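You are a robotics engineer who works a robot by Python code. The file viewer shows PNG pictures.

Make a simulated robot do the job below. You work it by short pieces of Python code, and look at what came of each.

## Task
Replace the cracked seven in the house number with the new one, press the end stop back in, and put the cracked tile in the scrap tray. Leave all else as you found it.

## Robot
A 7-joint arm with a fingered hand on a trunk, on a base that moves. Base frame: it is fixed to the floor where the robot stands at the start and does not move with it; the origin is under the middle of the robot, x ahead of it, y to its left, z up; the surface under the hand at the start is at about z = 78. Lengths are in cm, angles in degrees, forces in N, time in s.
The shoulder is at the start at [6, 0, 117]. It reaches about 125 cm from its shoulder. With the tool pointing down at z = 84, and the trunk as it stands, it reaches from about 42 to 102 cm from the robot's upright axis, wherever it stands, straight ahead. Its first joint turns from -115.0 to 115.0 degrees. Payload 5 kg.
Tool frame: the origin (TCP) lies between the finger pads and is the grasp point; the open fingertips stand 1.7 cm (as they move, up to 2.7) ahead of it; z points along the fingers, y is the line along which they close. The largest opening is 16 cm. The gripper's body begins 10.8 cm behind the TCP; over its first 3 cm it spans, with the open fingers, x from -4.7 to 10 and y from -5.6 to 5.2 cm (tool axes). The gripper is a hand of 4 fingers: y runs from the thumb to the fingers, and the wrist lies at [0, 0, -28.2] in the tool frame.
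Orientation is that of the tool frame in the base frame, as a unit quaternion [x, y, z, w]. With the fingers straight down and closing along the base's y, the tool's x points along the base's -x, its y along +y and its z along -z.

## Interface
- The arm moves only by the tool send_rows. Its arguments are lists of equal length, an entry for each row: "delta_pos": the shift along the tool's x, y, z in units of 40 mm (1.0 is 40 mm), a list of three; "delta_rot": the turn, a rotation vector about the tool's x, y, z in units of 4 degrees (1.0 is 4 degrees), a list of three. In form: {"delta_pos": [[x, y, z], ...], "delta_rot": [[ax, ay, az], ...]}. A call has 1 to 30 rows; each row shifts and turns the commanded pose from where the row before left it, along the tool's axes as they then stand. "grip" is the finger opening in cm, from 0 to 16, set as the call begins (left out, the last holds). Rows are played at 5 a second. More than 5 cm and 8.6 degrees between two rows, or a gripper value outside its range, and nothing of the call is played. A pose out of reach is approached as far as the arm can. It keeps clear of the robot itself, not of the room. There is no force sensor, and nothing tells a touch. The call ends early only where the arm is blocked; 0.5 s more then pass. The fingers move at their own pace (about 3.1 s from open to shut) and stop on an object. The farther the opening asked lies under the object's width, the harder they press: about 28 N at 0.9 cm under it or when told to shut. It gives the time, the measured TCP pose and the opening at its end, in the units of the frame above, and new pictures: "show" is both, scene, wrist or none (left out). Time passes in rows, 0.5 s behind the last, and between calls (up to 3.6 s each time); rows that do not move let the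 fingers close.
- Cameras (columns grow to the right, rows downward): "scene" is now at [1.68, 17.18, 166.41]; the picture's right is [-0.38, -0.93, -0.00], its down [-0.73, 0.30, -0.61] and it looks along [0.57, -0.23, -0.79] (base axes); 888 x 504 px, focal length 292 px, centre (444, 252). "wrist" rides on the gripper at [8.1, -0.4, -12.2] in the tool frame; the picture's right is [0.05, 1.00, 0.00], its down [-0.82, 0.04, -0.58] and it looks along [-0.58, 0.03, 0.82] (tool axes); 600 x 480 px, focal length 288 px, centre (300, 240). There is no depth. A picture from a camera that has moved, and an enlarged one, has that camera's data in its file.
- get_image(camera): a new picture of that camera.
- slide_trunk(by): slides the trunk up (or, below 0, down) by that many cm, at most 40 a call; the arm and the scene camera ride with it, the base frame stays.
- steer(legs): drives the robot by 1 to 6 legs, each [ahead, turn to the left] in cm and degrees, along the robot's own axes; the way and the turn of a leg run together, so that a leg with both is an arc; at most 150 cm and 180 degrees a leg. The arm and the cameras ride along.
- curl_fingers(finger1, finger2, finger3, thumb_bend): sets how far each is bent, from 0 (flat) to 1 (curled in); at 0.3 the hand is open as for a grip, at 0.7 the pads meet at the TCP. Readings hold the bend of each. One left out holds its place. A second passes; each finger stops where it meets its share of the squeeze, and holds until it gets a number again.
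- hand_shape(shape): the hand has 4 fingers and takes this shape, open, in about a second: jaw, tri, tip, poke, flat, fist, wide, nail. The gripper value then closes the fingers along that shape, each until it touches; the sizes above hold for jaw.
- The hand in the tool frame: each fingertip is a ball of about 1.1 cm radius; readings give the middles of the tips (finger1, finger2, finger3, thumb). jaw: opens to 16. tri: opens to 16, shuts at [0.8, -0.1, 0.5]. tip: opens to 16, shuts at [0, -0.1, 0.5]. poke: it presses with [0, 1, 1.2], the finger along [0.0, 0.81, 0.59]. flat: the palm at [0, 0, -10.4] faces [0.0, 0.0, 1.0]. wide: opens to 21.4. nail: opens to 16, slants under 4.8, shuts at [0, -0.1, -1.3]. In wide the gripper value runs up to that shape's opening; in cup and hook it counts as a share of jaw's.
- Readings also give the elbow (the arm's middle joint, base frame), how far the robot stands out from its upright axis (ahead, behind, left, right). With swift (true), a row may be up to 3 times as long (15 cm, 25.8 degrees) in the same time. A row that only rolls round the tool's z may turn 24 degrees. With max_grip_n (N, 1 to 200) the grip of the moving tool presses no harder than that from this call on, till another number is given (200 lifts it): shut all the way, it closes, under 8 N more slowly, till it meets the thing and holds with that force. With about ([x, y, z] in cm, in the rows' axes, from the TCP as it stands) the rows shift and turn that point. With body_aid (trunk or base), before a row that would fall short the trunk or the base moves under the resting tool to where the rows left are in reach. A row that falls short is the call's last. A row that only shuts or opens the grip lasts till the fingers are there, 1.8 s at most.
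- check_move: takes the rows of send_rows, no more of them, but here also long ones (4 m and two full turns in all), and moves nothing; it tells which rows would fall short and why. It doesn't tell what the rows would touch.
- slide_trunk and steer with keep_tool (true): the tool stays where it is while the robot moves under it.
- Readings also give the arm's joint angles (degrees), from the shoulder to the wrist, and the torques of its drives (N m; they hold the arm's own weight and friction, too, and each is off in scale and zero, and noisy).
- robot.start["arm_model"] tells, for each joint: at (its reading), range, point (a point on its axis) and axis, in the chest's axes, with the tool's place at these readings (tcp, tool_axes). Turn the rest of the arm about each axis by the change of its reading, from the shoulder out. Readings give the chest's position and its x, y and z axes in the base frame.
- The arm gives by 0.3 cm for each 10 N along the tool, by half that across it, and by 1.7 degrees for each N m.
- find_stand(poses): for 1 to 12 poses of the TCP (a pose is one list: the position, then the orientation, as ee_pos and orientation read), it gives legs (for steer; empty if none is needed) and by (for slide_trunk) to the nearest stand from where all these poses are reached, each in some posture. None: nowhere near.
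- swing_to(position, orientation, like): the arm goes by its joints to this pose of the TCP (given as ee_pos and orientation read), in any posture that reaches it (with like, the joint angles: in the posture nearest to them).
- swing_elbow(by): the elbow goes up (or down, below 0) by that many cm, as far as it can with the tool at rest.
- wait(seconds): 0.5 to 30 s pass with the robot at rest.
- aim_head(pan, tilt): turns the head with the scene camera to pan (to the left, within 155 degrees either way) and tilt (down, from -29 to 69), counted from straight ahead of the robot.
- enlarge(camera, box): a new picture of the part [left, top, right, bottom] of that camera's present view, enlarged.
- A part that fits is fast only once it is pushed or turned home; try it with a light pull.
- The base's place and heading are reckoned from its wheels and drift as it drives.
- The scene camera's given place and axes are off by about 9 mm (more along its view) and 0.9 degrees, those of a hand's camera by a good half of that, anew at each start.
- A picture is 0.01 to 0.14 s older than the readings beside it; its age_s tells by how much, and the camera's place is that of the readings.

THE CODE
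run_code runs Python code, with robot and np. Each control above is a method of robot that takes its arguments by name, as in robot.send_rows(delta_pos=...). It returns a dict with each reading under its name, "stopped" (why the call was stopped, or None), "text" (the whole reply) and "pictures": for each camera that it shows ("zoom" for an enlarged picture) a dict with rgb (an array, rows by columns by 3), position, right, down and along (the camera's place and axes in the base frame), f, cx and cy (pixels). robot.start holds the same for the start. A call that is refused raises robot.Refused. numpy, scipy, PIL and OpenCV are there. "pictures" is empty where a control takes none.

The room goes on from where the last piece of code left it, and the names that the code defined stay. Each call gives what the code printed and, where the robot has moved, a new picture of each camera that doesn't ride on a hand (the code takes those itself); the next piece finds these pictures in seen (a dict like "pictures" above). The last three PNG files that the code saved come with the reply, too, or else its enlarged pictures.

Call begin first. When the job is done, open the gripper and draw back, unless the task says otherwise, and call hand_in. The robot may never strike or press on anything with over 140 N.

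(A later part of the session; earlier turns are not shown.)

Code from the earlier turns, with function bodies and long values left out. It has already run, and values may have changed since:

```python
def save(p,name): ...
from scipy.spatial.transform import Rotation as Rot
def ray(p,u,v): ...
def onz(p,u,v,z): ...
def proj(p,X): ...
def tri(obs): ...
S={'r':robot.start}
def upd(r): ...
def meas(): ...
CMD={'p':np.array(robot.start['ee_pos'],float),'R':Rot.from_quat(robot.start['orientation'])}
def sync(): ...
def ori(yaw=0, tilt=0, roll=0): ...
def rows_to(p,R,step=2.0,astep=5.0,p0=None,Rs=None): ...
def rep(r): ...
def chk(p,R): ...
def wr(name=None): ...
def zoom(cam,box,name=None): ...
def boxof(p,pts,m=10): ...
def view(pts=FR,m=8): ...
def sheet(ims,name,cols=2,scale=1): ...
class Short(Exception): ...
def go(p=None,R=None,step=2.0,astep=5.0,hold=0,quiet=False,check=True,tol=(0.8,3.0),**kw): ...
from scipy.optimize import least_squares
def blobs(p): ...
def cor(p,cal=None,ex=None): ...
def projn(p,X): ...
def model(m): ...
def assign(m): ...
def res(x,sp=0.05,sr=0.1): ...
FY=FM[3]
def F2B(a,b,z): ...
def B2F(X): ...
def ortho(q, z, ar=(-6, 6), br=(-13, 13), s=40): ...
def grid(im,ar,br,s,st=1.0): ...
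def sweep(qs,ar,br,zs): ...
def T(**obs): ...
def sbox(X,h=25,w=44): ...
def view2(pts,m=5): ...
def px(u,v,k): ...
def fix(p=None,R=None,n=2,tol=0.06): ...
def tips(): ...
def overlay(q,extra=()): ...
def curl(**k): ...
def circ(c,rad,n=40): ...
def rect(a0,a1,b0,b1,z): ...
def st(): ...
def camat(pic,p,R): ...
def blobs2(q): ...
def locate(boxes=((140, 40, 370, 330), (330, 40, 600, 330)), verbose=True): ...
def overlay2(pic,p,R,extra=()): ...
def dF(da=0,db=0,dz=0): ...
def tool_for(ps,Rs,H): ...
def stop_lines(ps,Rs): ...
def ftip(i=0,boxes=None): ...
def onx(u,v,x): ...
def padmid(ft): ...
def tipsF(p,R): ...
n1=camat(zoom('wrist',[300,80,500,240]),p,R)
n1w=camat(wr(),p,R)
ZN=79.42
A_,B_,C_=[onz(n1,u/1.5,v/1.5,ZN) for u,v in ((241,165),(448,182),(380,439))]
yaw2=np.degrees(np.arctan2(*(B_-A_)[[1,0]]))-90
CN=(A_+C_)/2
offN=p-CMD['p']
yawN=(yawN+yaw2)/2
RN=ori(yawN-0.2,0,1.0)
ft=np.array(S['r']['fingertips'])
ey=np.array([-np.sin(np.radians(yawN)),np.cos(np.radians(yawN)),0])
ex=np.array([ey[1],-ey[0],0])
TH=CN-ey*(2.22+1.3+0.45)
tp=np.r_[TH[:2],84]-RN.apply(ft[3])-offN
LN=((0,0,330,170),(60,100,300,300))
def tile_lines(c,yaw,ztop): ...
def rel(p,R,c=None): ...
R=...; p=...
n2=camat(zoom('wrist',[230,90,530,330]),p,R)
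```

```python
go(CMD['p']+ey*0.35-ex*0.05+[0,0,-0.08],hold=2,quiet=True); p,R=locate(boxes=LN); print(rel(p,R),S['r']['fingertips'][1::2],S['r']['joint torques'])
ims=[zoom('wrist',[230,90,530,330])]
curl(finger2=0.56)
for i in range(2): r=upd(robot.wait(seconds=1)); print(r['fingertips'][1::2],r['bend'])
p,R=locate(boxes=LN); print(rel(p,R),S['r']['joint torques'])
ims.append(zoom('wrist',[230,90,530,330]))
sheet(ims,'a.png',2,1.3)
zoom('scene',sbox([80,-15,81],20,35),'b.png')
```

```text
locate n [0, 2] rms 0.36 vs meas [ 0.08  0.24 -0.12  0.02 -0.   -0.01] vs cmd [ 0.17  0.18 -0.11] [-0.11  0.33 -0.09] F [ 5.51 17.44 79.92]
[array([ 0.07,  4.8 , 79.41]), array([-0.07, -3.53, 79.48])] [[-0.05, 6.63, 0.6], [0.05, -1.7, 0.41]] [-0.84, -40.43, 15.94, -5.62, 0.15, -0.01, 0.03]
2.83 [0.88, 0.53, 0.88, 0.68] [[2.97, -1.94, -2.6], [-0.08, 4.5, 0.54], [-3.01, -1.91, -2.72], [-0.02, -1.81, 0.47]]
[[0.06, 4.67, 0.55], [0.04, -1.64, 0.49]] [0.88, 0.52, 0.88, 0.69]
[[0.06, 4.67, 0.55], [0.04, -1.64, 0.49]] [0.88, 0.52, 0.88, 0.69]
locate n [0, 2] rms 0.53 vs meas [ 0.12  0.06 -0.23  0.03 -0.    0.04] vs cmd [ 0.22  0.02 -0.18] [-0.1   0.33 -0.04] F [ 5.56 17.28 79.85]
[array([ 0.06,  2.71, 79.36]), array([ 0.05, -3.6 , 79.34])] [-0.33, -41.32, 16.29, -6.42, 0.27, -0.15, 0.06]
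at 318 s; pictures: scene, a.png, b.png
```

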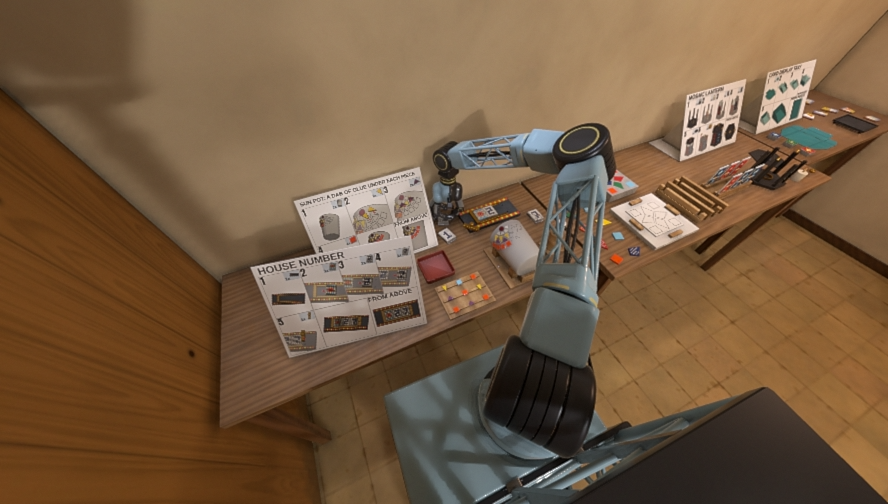

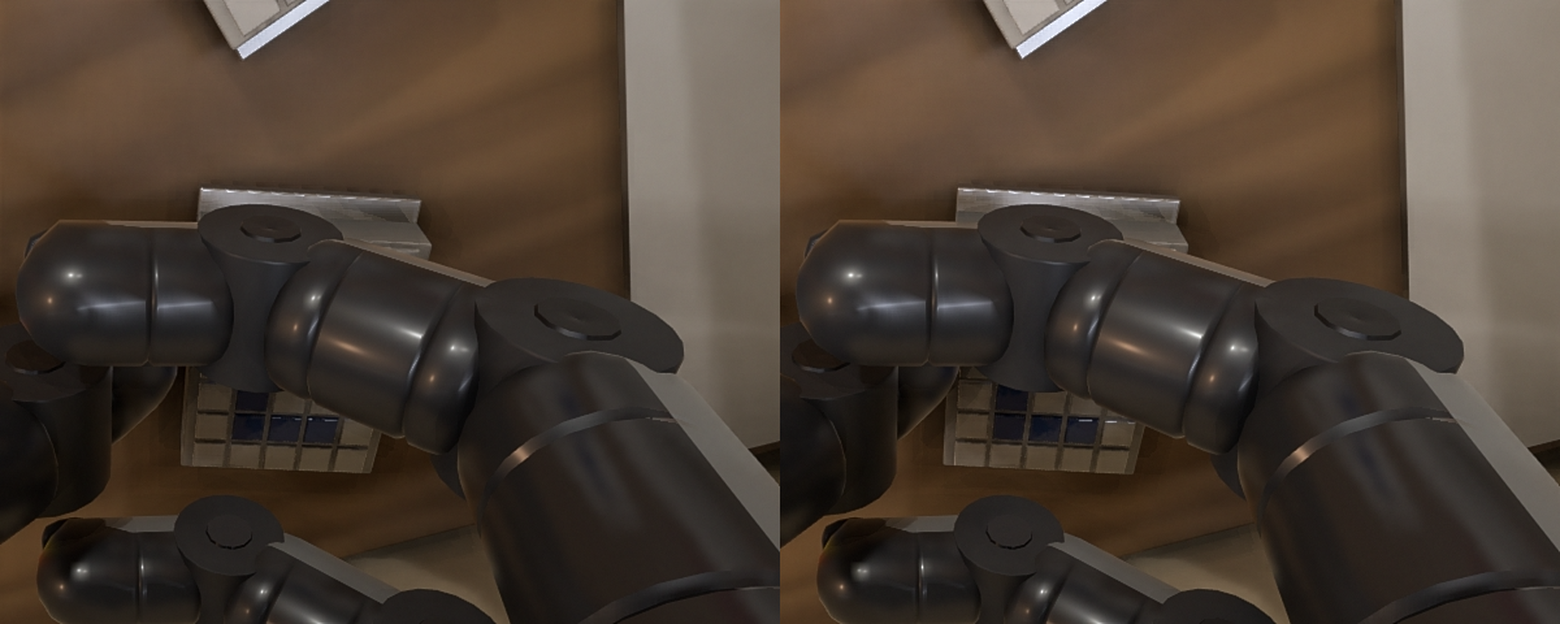

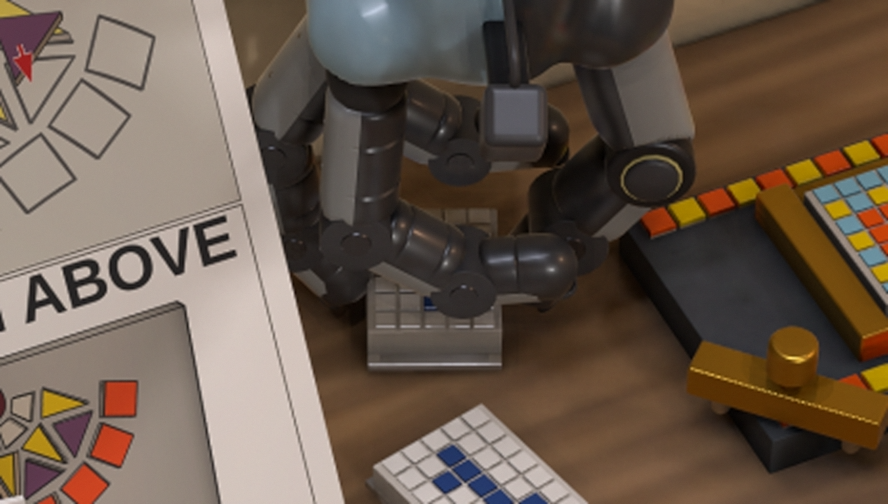

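```python
RNg=CMD['R']; img_pick=ims[-1]
ims=[]
go(CMD['p']+[0,0,1.0],step=0.2,hold=1,quiet=True); print(S['r']['fingertips'][1::2]); ims.append(zoom('wrist',[230,90,530,330]))
go(CMD['p']+[0,0,2.0],step=0.5,hold=1,quiet=True); print(S['r']['fingertips'][1::2]); ims.append(zoom('wrist',[230,90,530,330]))
sheet(ims,'a.png',2,1.3)
zoom('scene',sbox([80,-15,82],20,35),'b.png')
```

```text
[[0.06, 4.67, 0.55], [0.04, -1.64, 0.49]]
[[0.06, 4.67, 0.55], [0.04, -1.64, 0.49]]
at 321 s; pictures: scene, a.png, b.png
```

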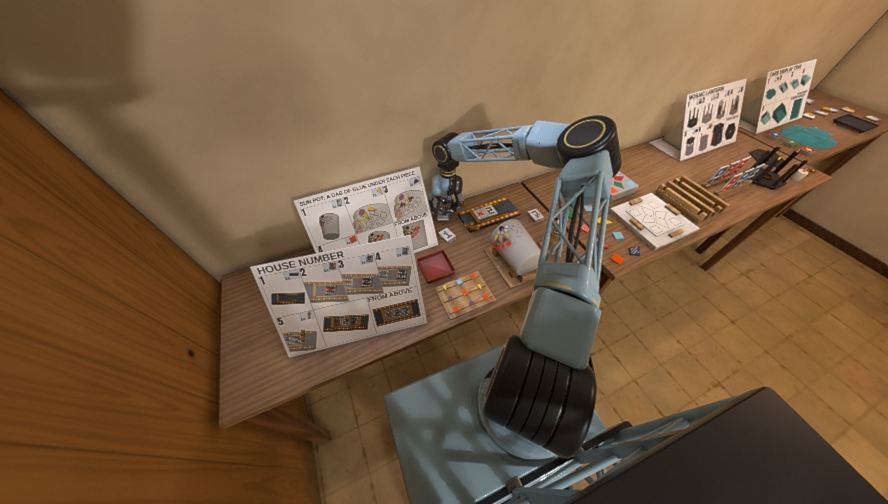

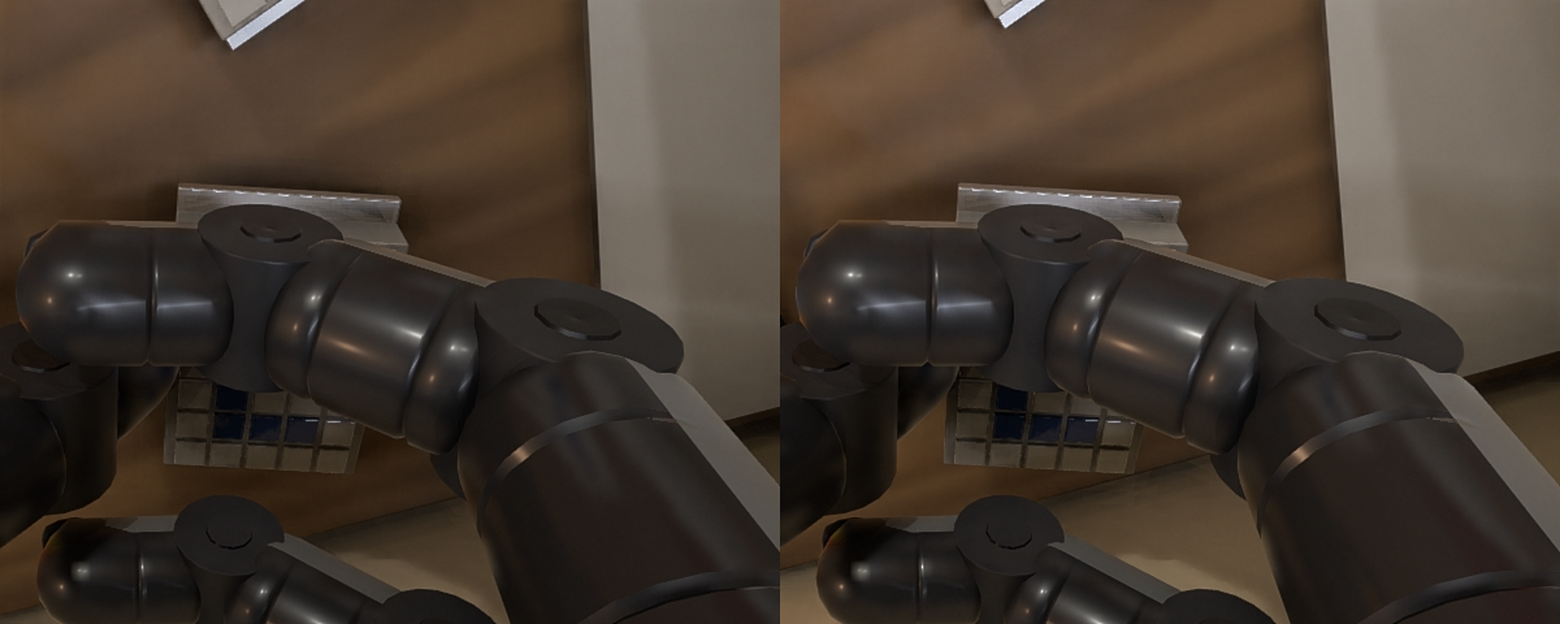

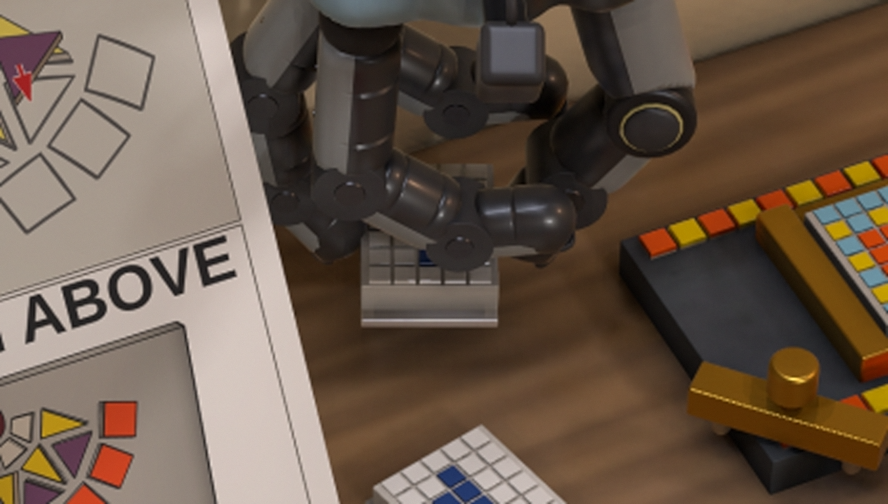

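```python
go(CMD['p']+[-1,-1,4],step=1.0,quiet=True)
RI=ori(FY-0.1,0,1.0)
go(F2B(2,6,87),ori(-8,0,1),step=1.5,astep=3,quiet=True)
go(F2B(-0.1,-10.9,86),RI,step=1.5,astep=3,quiet=True)
go(F2B(-0.1,-10.9,82.6),RI,step=0.8,hold=2)
LB=((250,40,480,200),(400,40,600,200))
p,R=locate(boxes=LB)
pa=zoom('wrist',[285,140,415,244]); pb=zoom('wrist',[280,210,400,306])
sheet([pa,pb],'a.png',2,1.5)
zoom('scene',sbox(F2B(0,-9,81),17,30),'b.png')
```

```text
t 328.5 pos [ 76.48 -44.54  82.6 ] err [0.12 0.08 0.  ] rerr [-0.31  0.09  0.07] open 2.85 stop None
locate n [8, 9] rms 1.24 vs meas [ 0.03 -0.11 -0.01  0.04  0.   -0.25] vs cmd [ 0.15 -0.03 -0.01] [-0.28  0.09 -0.19] F [  0.05 -10.93  82.59]
at 329 s; pictures: scene, a.png, b.png
```

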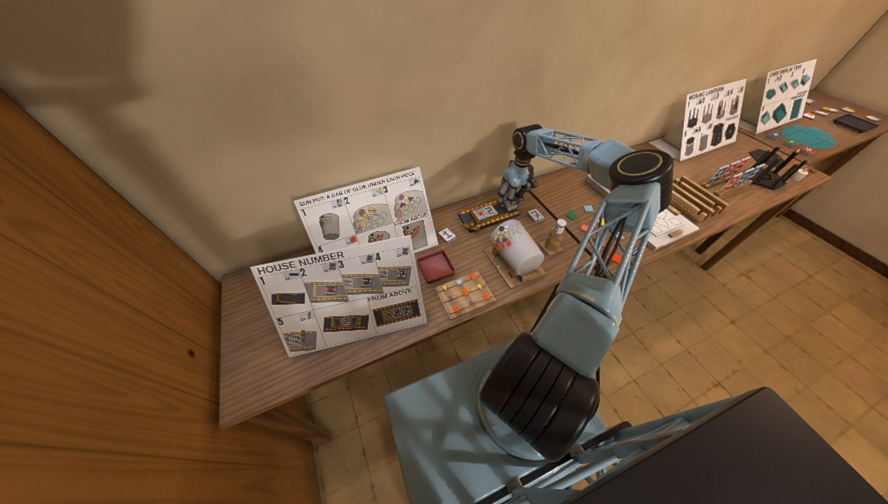

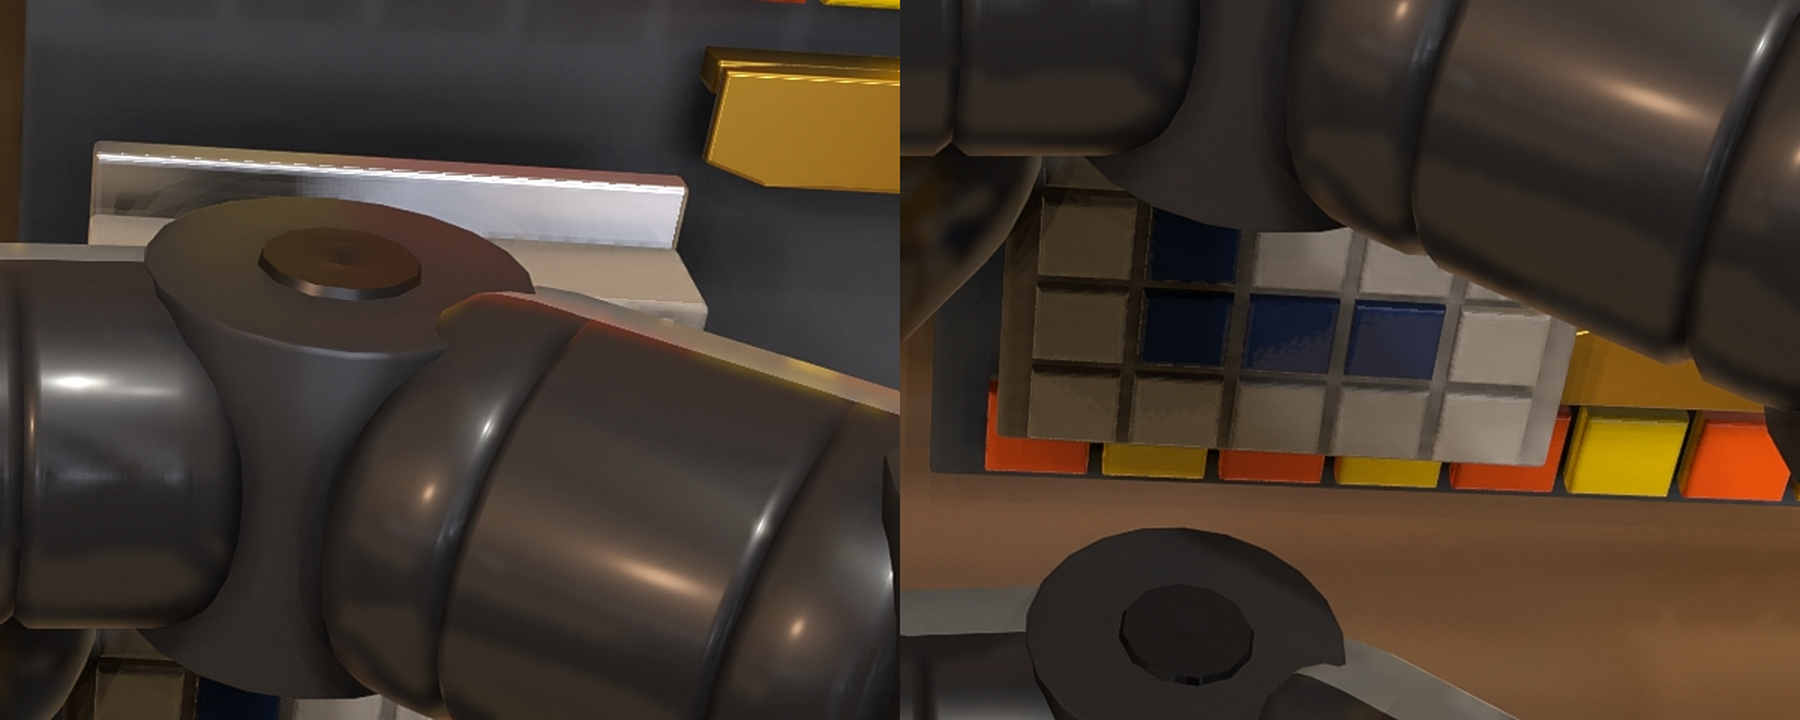

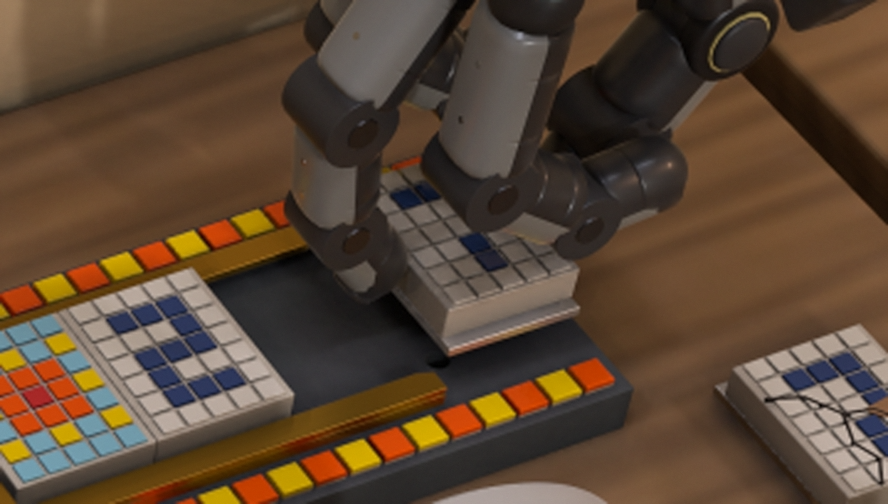

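```python
def fit_tile(obs,p,R,x0,w=(1,1,1,1,1,1)):
    # obs: (pic,u,v,model point); model: x=a,y=b,z from underside
    def f(x):
        Rt_=Rot.from_euler('z',FY,degrees=True)*Rot.from_rotvec(np.radians(x[3:])); c=F2B(*x[:3])
        return np.concatenate([projn(camat(pc_,p,R),Rt_.apply(m)+c)[0]-[u,v] for pc_,u,v,m in obs]+[x[3:5]/1.0])
    s=least_squares(f,x0); return s.x,s.fun.round(1)
obs=[(pa,97/1.5,154/1.5,[-3.33,-2.2,0.3]),(pa,686/1.5,190/1.5,[-3.33,2.2,0.3]),(pa,91/1.5,214/1.5,[-2.85,-2.2,0.3]),(pa,675/1.5,250/1.5,[-2.85,2.2,0.3]),(pa,708/1.5,311/1.5,[-2.85,2.2,1.42]),
 (pb,99/1.5,435/1.5,[2.85,-2.2,1.42]),(pb,644/1.5,466/1.5,[2.85,2.2,1.42])]
x,e=fit_tile(obs,p,R,[0,-9.3,80.6,0,0,0]); print(x,e)
qa=camat(pa,p,R)
print('rail lip corners',[B2F(onz(qa,u/1.5,v/1.5,80.05)) for u,v in ((722,70),(706,160),(765,185),(899,192))],B2F(onz(qa,706/1.5,47/1.5,79.33)),B2F(onz(qa,699/1.5,78/1.5,79.33)))
```

```text
[ 0.13 -9.34 80.46  1.61  0.5   0.15] [-0.5 -0.5  1.2 -1.   1.3  0.8 -0.9 -0.3 -0.6  0.5  0.1  0.7 -0.6 -0.1
  1.6  0.5]
rail lip corners [array([-3.85, -6.84, 80.05]), array([-3.15, -6.8 , 80.05]), array([-2.98, -6.29, 80.05]), array([-2.98, -5.22, 80.05])] [-3.81 -6.76 79.33] [-3.57 -6.76 79.33]
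at 329 s; pictures: none, as the robot has not moved
```

```python
go(CMD['p']+dF(-0.05,0.03,-0.9),step=0.4,hold=1,quiet=True); p,R=locate(boxes=LB)
for dz in (-0.2,-0.12,-0.1):
    go(CMD['p']+[0,0,dz],hold=2,quiet=True); p,R=locate(boxes=LB); print(S['r']['fingertips'][1::2],S['r']['joint torques'])
pa=zoom('wrist',[285,140,415,244]); pb=zoom('wrist',[280,210,400,306])
sheet([pa,pb],'a.png',2,1.5)
zoom('scene',sbox(F2B(0,-8,80),14,25),'b.png')
```

```text
locate n [7, 8] rms 1.27 vs meas [-0.02 -0.13  0.02  0.15  0.01 -0.26] vs cmd [ 0.24 -0.16  0.1 ] [-0.16  0.1  -0.19] F [  0.08 -11.04  81.8 ]
locate n [7, 8] rms 1.14 vs meas [-0.09 -0.15 -0.07  0.11  0.   -0.24] vs cmd [ 0.24 -0.19  0.05] [-0.2   0.09 -0.17] F [  0.09 -11.07  81.55]
[[0.06, 4.67, 0.55], [0.04, -1.64, 0.49]] [-0.68, -44.94, 14.96, -7.09, 0.15, -0.2, 0.07]
locate n [7, 8] rms 1.2 vs meas [-0.08 -0.12 -0.08  0.14  0.   -0.28] vs cmd [ 0.18 -0.18  0.1 ] [-0.17  0.09 -0.21] F [  0.02 -11.05  81.48]
[[0.06, 4.67, 0.55], [0.04, -1.64, 0.49]] [-1.05, -41.66, 15.38, -6.48, 0.24, 0.29, -0.04]
locate n [7, 8] rms 1.23 vs meas [ 0.04 -0.22 -0.09  0.12  0.   -0.22] vs cmd [ 0.2  -0.19  0.15] [-0.19  0.09 -0.16] F [  0.04 -11.07  81.43]
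[[0.0, 4.54, 0.54], [-0.03, -1.57, 0.5]] [-0.9, -40.94, 13.2, -4.96, 0.37, 0.15, 0.2]
at 332 s; pictures: scene, a.png, b.png
```

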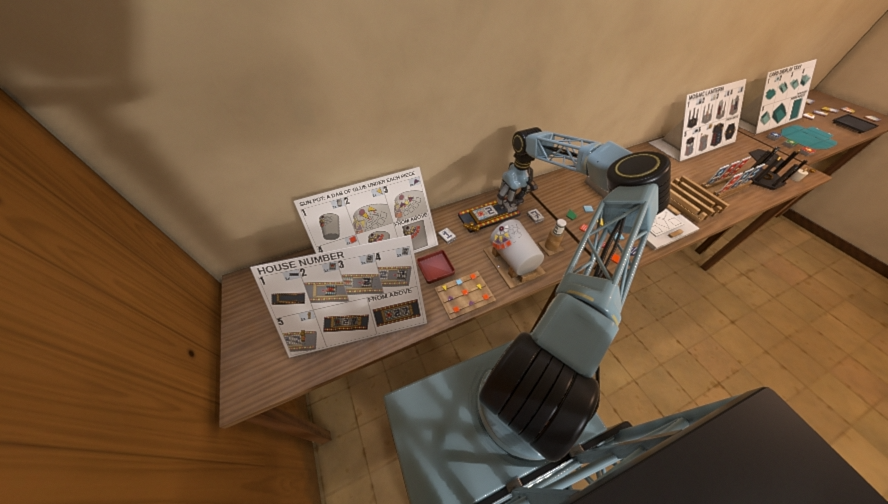

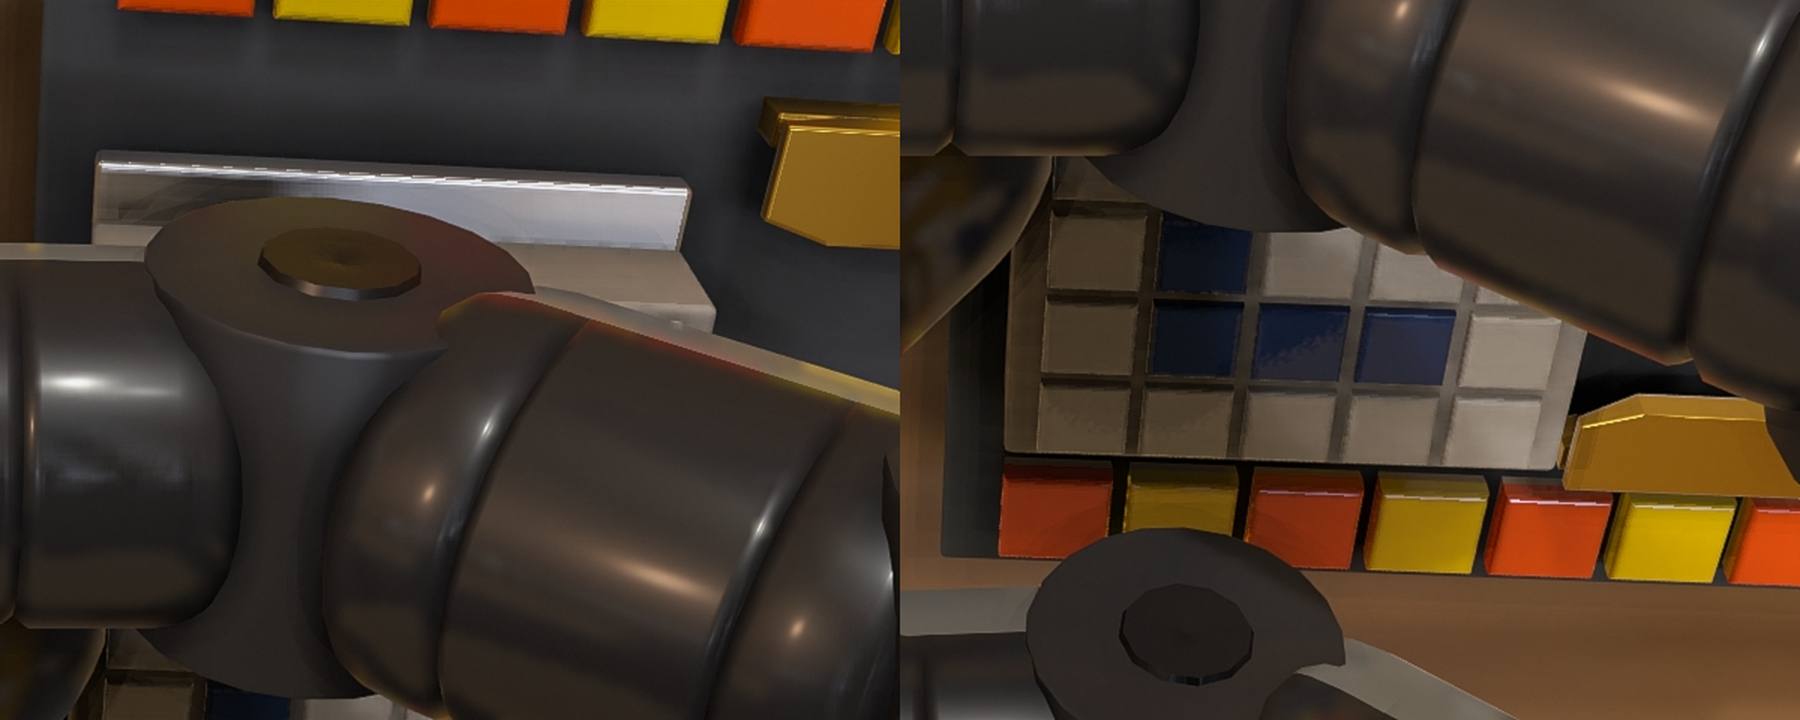

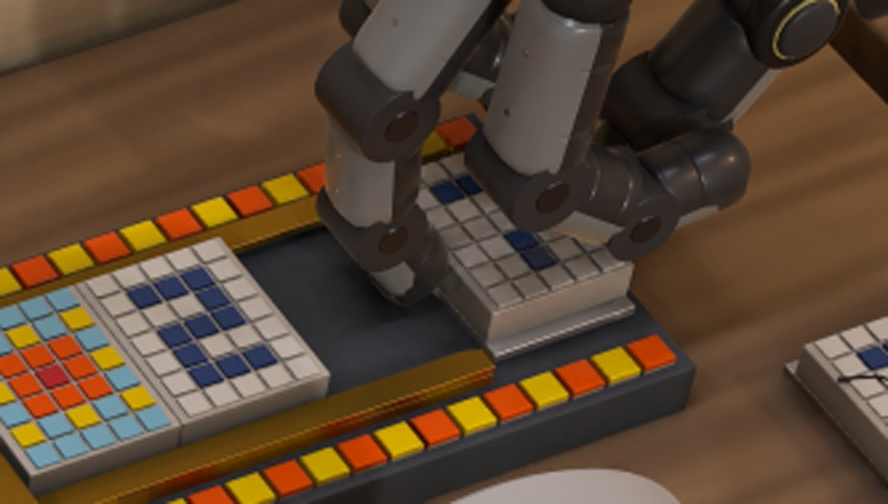

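```python
qa=camat(pa,p,R); qb=camat(pb,p,R)
obs=[(pa,100/1.5,163/1.5,[-3.33,-2.2,0.3]),(pa,690/1.5,191/1.5,[-3.33,2.2,0.3]),(pa,94/1.5,225/1.5,[-2.85,-2.2,0.3]),(pa,680/1.5,252/1.5,[-2.85,2.2,0.3]),(pa,717/1.5,311/1.5,[-2.85,2.2,1.42]),
 (pb,105/1.5,451/1.5,[2.85,-2.2,1.42]),(pb,656/1.5,469/1.5,[2.85,2.2,1.42])]
x,e=fit_tile(obs,p,R,[0,-9.3,80.6,0,0,0]); print(x,e)
print('top corners',[B2F(onz(q_,u/1.5,v/1.5,80.75)) for q_,u,v in ((qa,717,311),(qb,105,451),(qb,656,469))])
print('flange',[B2F(onz(qa,u/1.5,v/1.5,79.63)) for u,v in ((100,163),(690,191),(94,225),(680,252))])
print('lip near',[B2F(onz(qa,u/1.5,v/1.5,80.05)) for u,v in ((786,125),(765,216),(828,245),(899,249))])
print('lip far',[B2F(onz(qb,(u-900)/1.5,v/1.5,80.05)) for u,v in ((1563,487),(1579,428),(1643,414),(1760,419))])
```

```text
[ 0.12 -9.45 79.41  0.11  0.3   0.39] [-0.9 -0.5  1.3 -0.9  1.  -0.3 -1.3 -0.8 -0.5  1.3  1.8  0.5 -1.5  0.7
  0.1  0.3]
top corners [array([-2.71, -7.23, 80.75]), array([  3.04, -11.65,  80.75]), array([ 3.02, -7.19, 80.75])]
flange [array([ -3.15, -11.66,  79.63]), array([-3.17, -7.25, 79.63]), array([ -2.67, -11.68,  79.63]), array([-2.69, -7.22, 79.63])]
lip near [array([-3.84, -6.82, 80.05]), array([-3.16, -6.8 , 80.05]), array([-2.97, -6.28, 80.05]), array([-2.97, -5.75, 80.05])]
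lip far [array([ 3.82, -6.84, 80.05]), array([ 3.16, -6.83, 80.05]), array([ 2.98, -6.32, 80.05]), array([ 2.98, -5.33, 80.05])]
at 332 s; pictures: none, as the robot has not moved
```

```python
go(CMD['p']+[0,0,0.14],hold=1,quiet=True)
go(CMD['p']+dF(-0.16,0.25,0),step=0.15,hold=2,quiet=True); p,R=locate(boxes=LB)
i0=zoom('wrist',[285,140,415,244]); q0=camat(i0,p,R)
go(CMD['p']+dF(0,0.45,-0.03),step=0.15,hold=2,quiet=True); p,R=locate(boxes=LB); print(S['r']['fingertips'][1::2],S['r']['joint torques'])
pa=zoom('wrist',[285,140,415,244]); pb=zoom('wrist',[280,210,400,306])
sheet([i0,pa,pb],'a.png',2,1.5)
zoom('scene',sbox(F2B(0,-8,80),14,25),'b.png')
```

```text
locate n [8, 8] rms 1.14 vs meas [ 0.05 -0.15  0.04  0.06  0.   -0.22] vs cmd [ 0.18 -0.11  0.04] [-0.25  0.09 -0.15] F [ -0.14 -10.74  81.46]
locate n [8, 7] rms 1.1 vs meas [-0.01 -0.05 -0.06  0.06  0.   -0.19] vs cmd [ 0.18 -0.2   0.06] [-0.25 -0.02 -0.24] F [ -0.14 -10.38  81.45]
[[-0.01, 4.59, 0.71], [-0.06, -1.62, 0.47]] [-1.35, -40.52, 13.84, -5.47, 0.67, 0.0, 0.09]
at 334 s; pictures: scene, a.png, b.png
```

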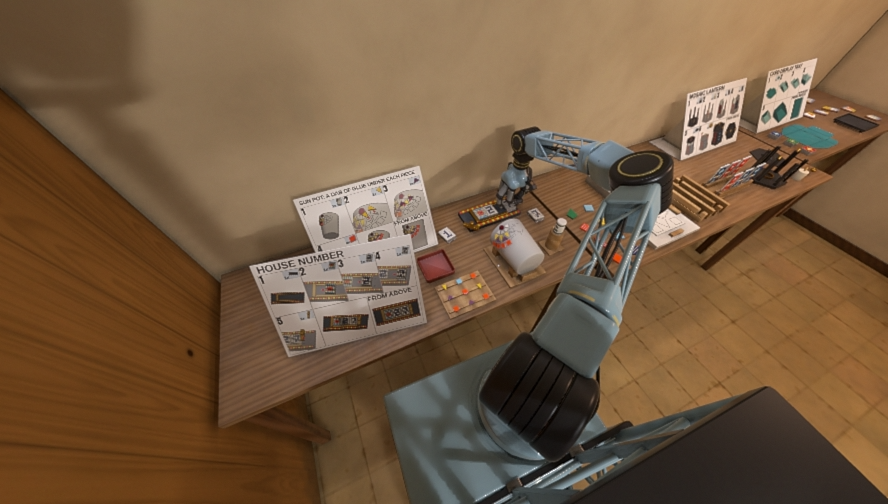

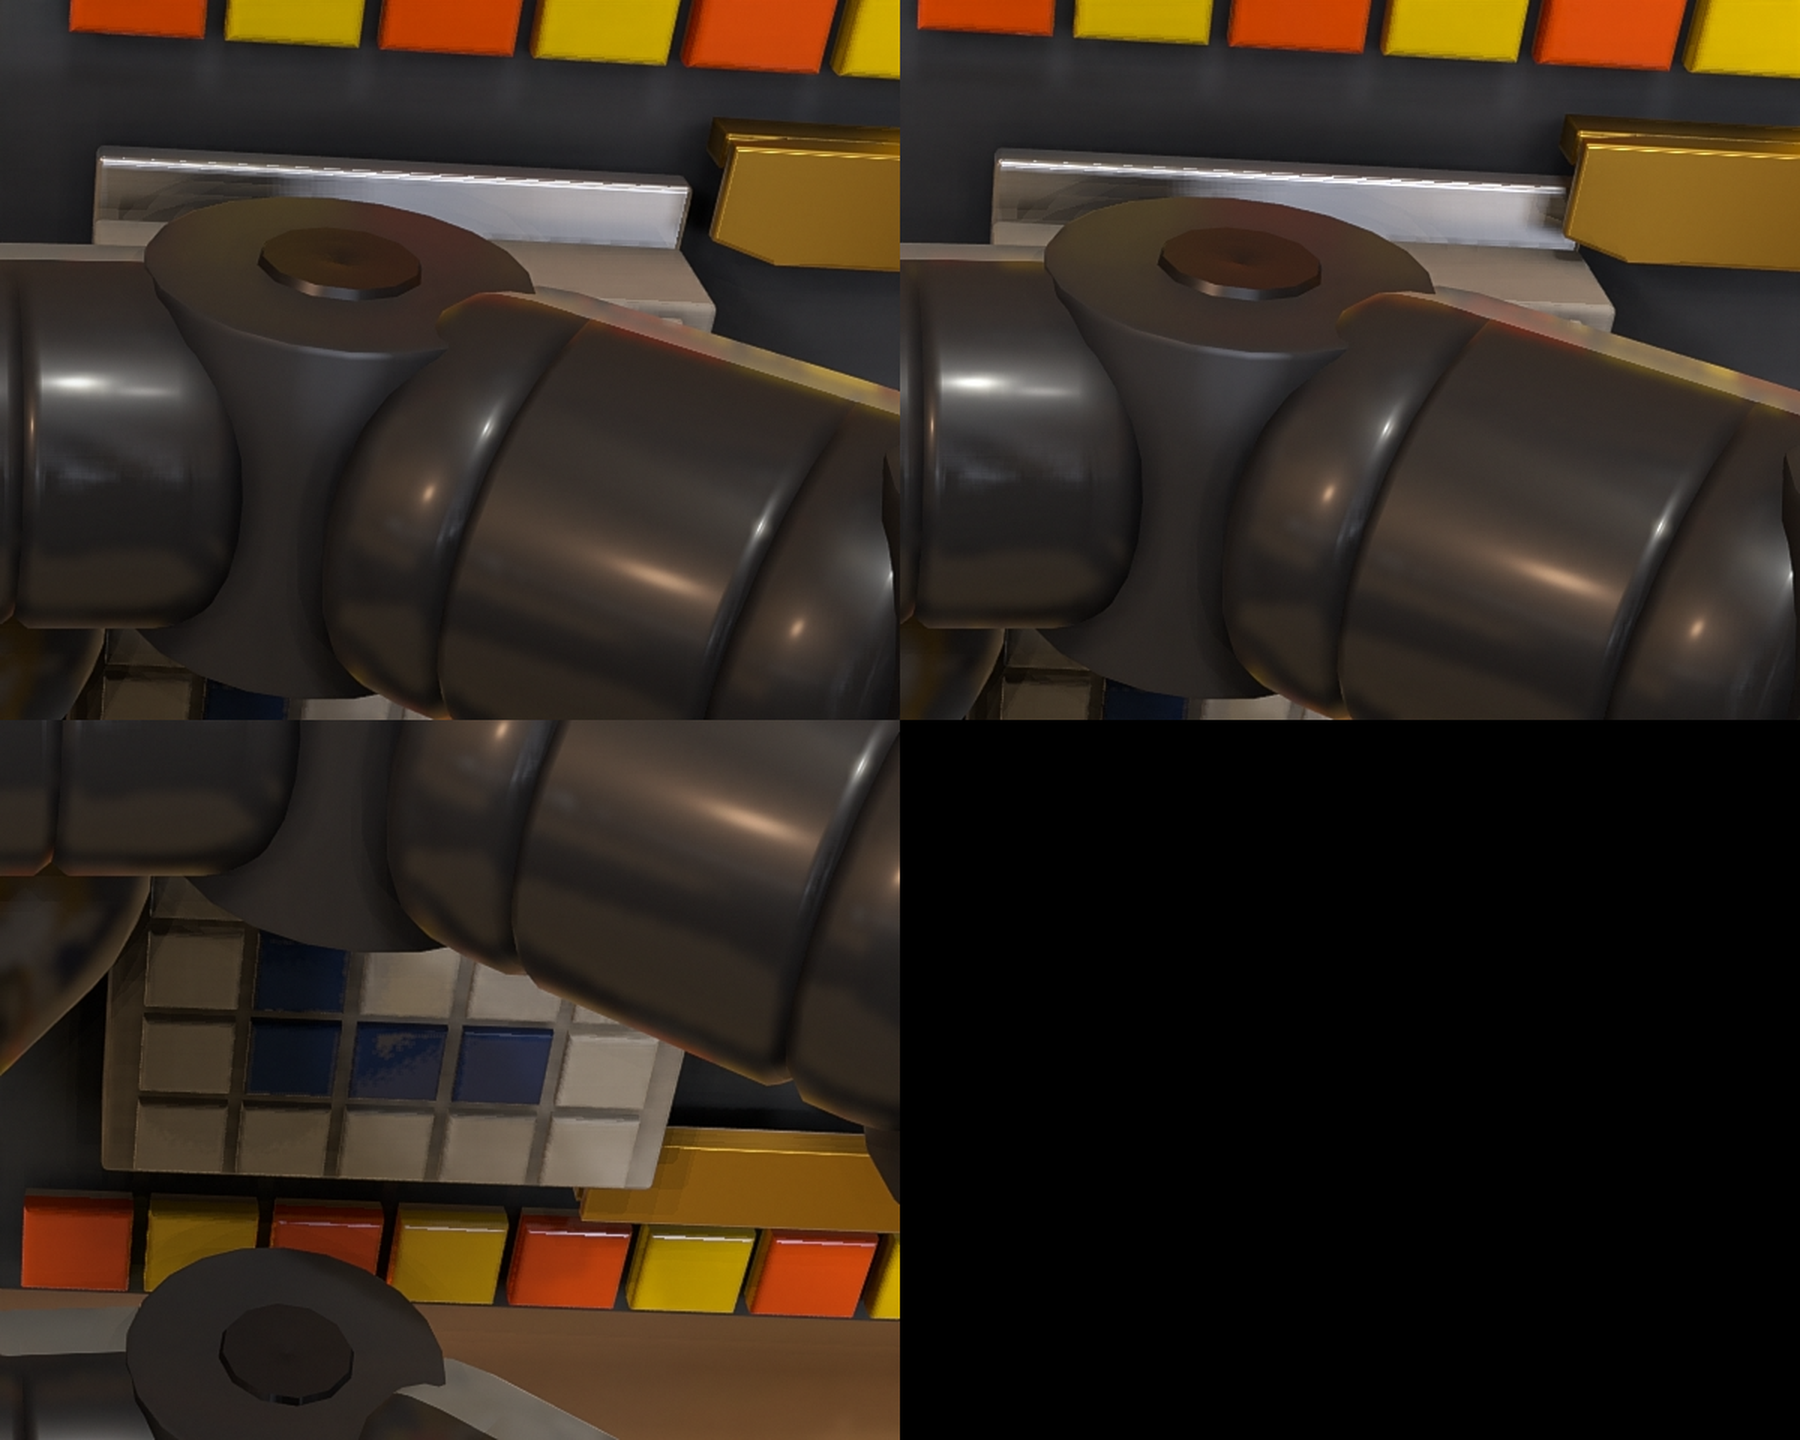

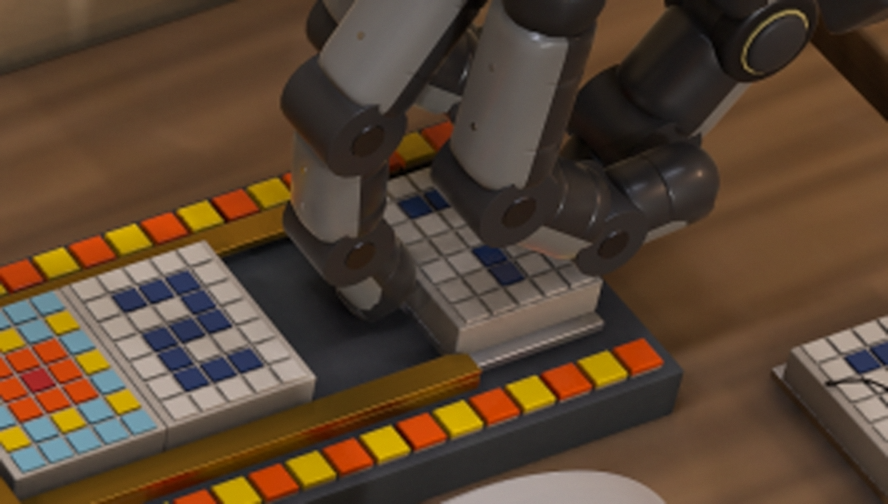

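```python
go(CMD['p']+dF(0,0.35,0.04),step=0.15,hold=1,quiet=True); p,R=locate(boxes=LB); print(S['r']['fingertips'][1::2],S['r']['joint torques'])
go(CMD['p']+dF(0,0.4,0),step=0.15,hold=1,quiet=True); p,R=locate(boxes=LB); print(S['r']['fingertips'][1::2],S['r']['joint torques'])
pa=zoom('wrist',[230,90,530,330])
sheet([pa],'a.png',1,1.5)
zoom('scene',sbox(F2B(0,-8,80),14,25),'b.png')
```

```text
locate n [8, 8] rms 1.21 vs meas [-0.02  0.01 -0.06  0.   -0.   -0.2 ] vs cmd [ 0.19 -0.1  -0.  ] [-0.31  0.09 -0.14] F [-0.12 -9.93 81.43]
[[0.03, 4.36, 0.64], [-0.03, -1.84, 0.39]] [-1.36, -43.9, 15.07, -6.62, 0.54, 0.2, -0.08]
locate n [9, 8] rms 1.1 vs meas [ 0.04 -0.12 -0.04 -0.04 -0.   -0.23] vs cmd [ 0.15 -0.2   0.06] [-0.35  0.09 -0.16] F [-0.17 -9.63 81.49]
[[0.01, 4.66, 0.69], [-0.04, -1.61, 0.4]] [0.6, -41.72, 14.69, -5.51, 0.81, 0.62, 0.0]
at 337 s; pictures: scene, a.png, b.png
```

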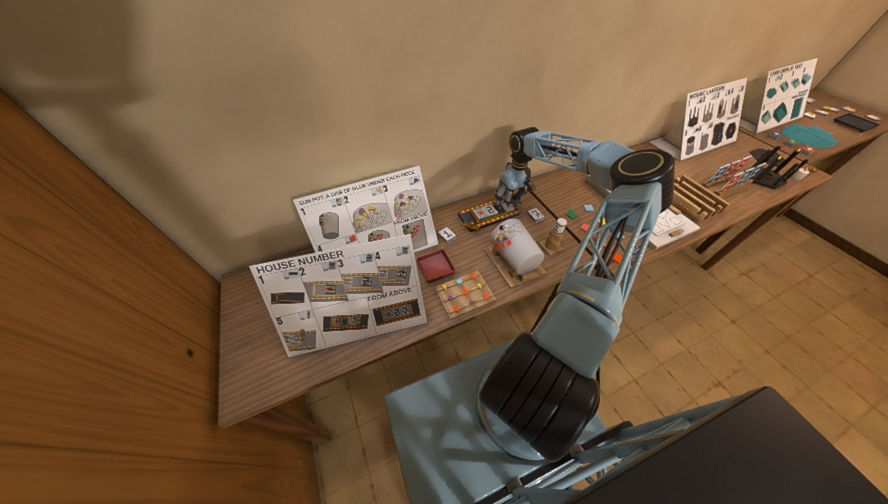

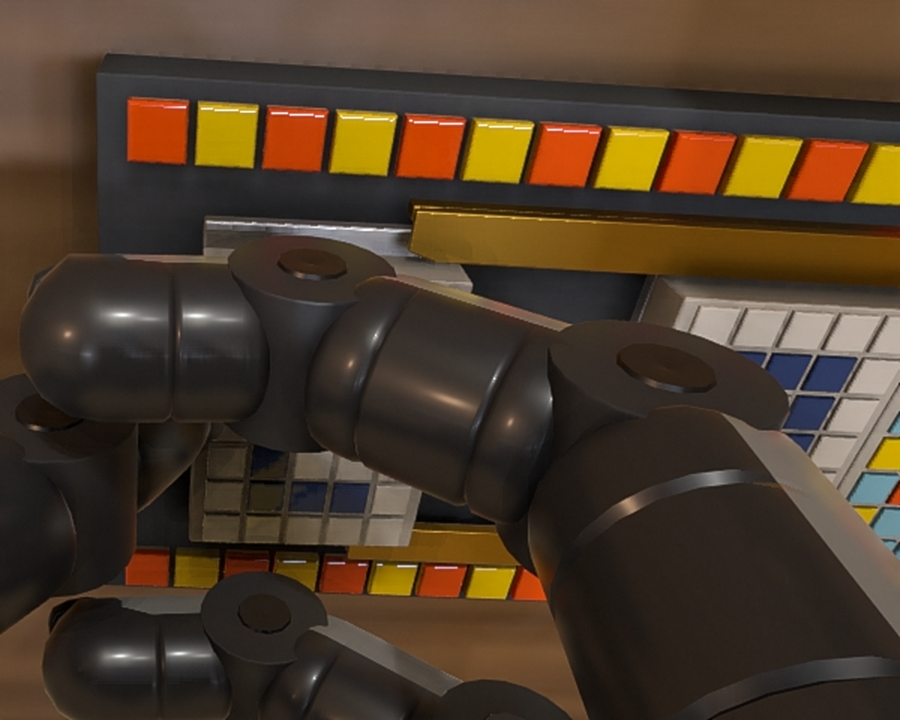

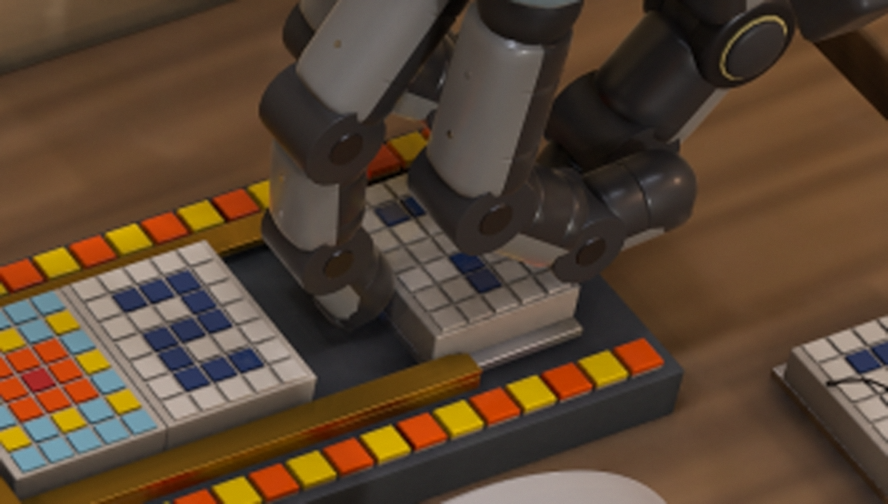

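```python
curl(finger2=0.48); curl(finger2=0.48,thumb_bend=0.64)
go(CMD['p']+[0,0,2.5],step=0.5,quiet=True); go(F2B(0,-12,89),step=1.5,quiet=True,max_grip_n=28)
r=upd(robot.hand_shape(shape='tip')); r=upd(robot.wait(seconds=2.5)); print(r['fingertips'])
LB=((140,40,370,330),(330,40,600,330))
p,R=locate(boxes=LB); pc=zoom('wrist',[270,80,500,264]); ar=(-5,5);br=(-13,1)
sheet([pc,grid(ortho(camat(pc,p,R),80.78,ar,br,48),ar,br,48)],'a.png',2,1.3)
r=upd(robot.hand_shape(shape='poke')); r=upd(robot.wait(seconds=2.5)); print(r['fingertips'])
```

```text
2.84 [0.88, 0.48, 0.88, 0.69] [[2.97, -1.94, -2.6], [-0.12, 5.5, 0.69], [-3.01, -1.91, -2.72], [-0.04, -1.61, 0.4]]
2.83 [0.88, 0.48, 0.88, 0.64] [[2.97, -1.94, -2.6], [-0.01, 5.4, 0.53], [-3.01, -1.91, -2.72], [-0.01, -2.47, 0.43]]
[[2.96, 12.49, -1.36], [-0.07, 8.96, 0.68], [-3.01, 12.42, -1.54], [-0.04, -9.31, 0.53]]
locate n [17, 35] rms 0.49 vs meas [-0.03 -0.21 -0.04  0.04 -0.12 -0.13] vs cmd [ 0.14 -0.18  0.01] [-0.16 -0.03 -0.06] F [  0.13 -12.18  89.01]
[[3.02, 1.46, -3.94], [0.0, 1.41, -3.92], [-3.04, 1.39, -3.92], [0.01, -0.01, 0.41]]
at 349 s; pictures: scene, a.png
```

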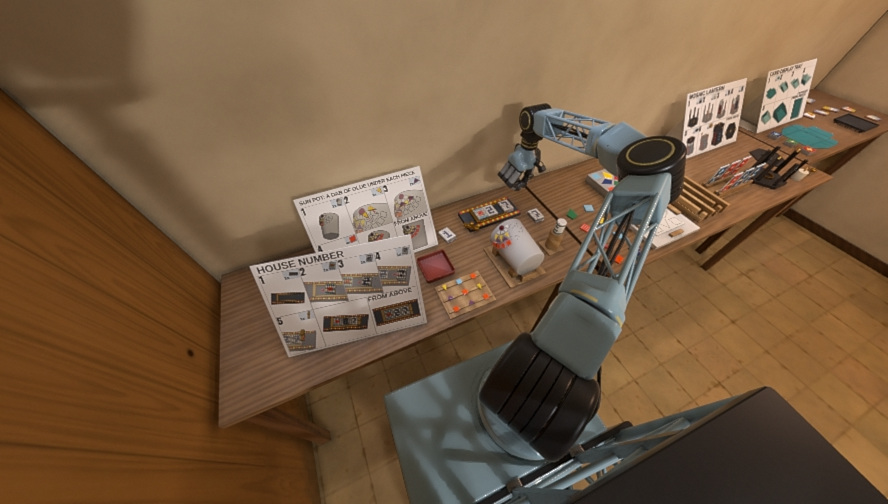

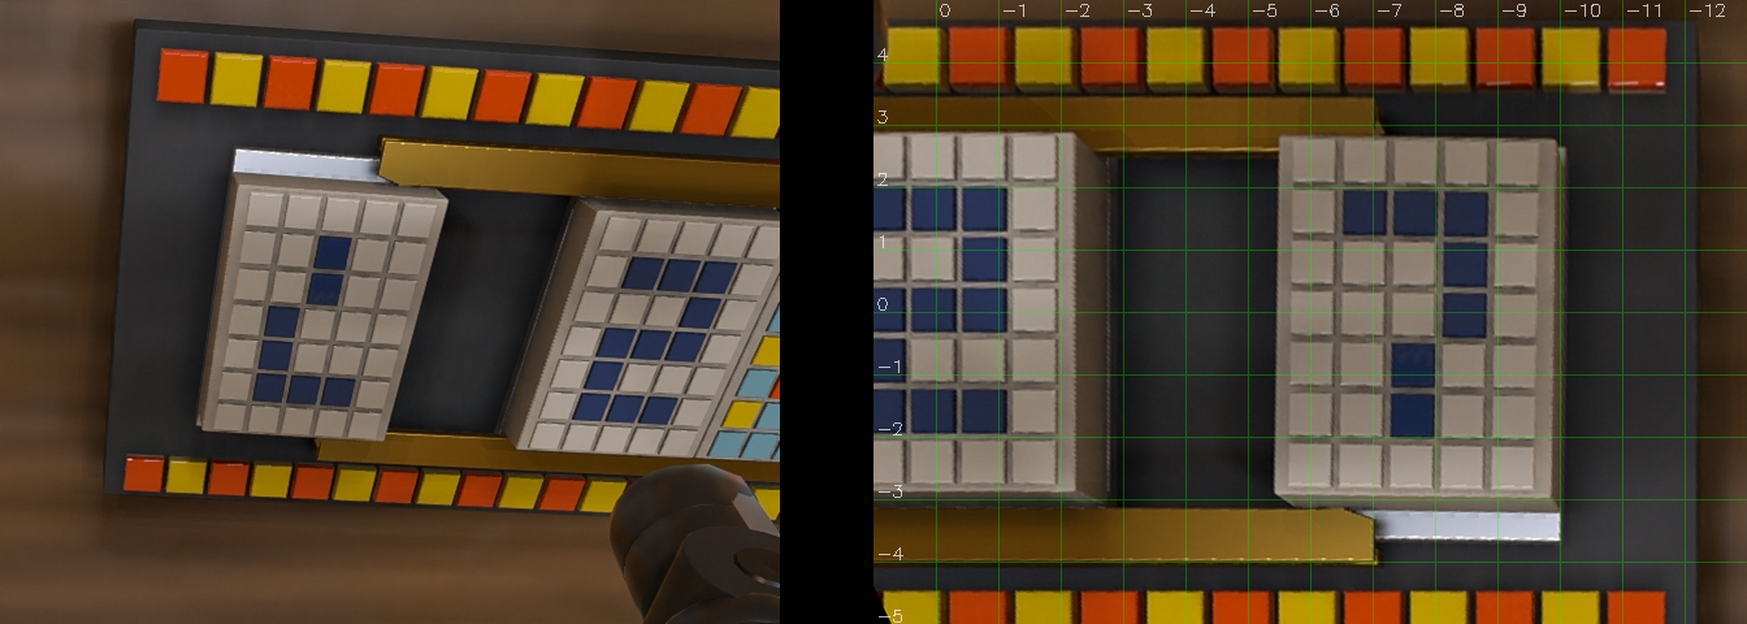

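```python
RQ=ori(FY,0,0); th=np.array(S['r']['fingertips'][3]); off=p-CMD['p']
go(F2B(0,-11.9,83)-RQ.apply(th)-off,RQ,step=1.5,quiet=True)
go(F2B(0,-11.9,81.15)-RQ.apply(th)-off,RQ,step=0.6,hold=2,quiet=True)
LB=((250,40,480,200),(400,40,600,200))
t,p,R=ftip(3)
ims=[wr()]
go(CMD['p']+dF(0,2.0,0),step=0.25,hold=1,quiet=True); t,p,R=ftip(3); ims.append(wr())
go(CMD['p']+dF(0,1.5,0),step=0.25,hold=1,quiet=True); t,p,R=ftip(3); ims.append(wr())
sheet(ims,'a.png',2,1.3)
zoom('scene',sbox(F2B(0,-6,80),14,25),'b.png')
```

```text
tip [  0.07 -11.85  81.16] tool [0.01, -0.01, 0.41] dp [ 0.2  -0.12  0.02] dr [ 0.12 -0.11 -0.31] tq [-44.12, 15.06, -7.77, 0.15]
tip [ 0.   -9.82 81.13] tool [0.01, -0.01, 0.41] dp [ 0.13 -0.1  -0.02] dr [ 0.08 -0.12 -0.26] tq [-43.92, 16.37, -6.9, 0.38]
tip [-0.02 -8.38 81.11] tool [0.01, -0.01, 0.41] dp [ 0.12 -0.15 -0.03] dr [ 0.08 -0.12 -0.28] tq [-43.65, 15.7, -7.16, 0.28]
at 355 s; pictures: scene, a.png, b.png
```

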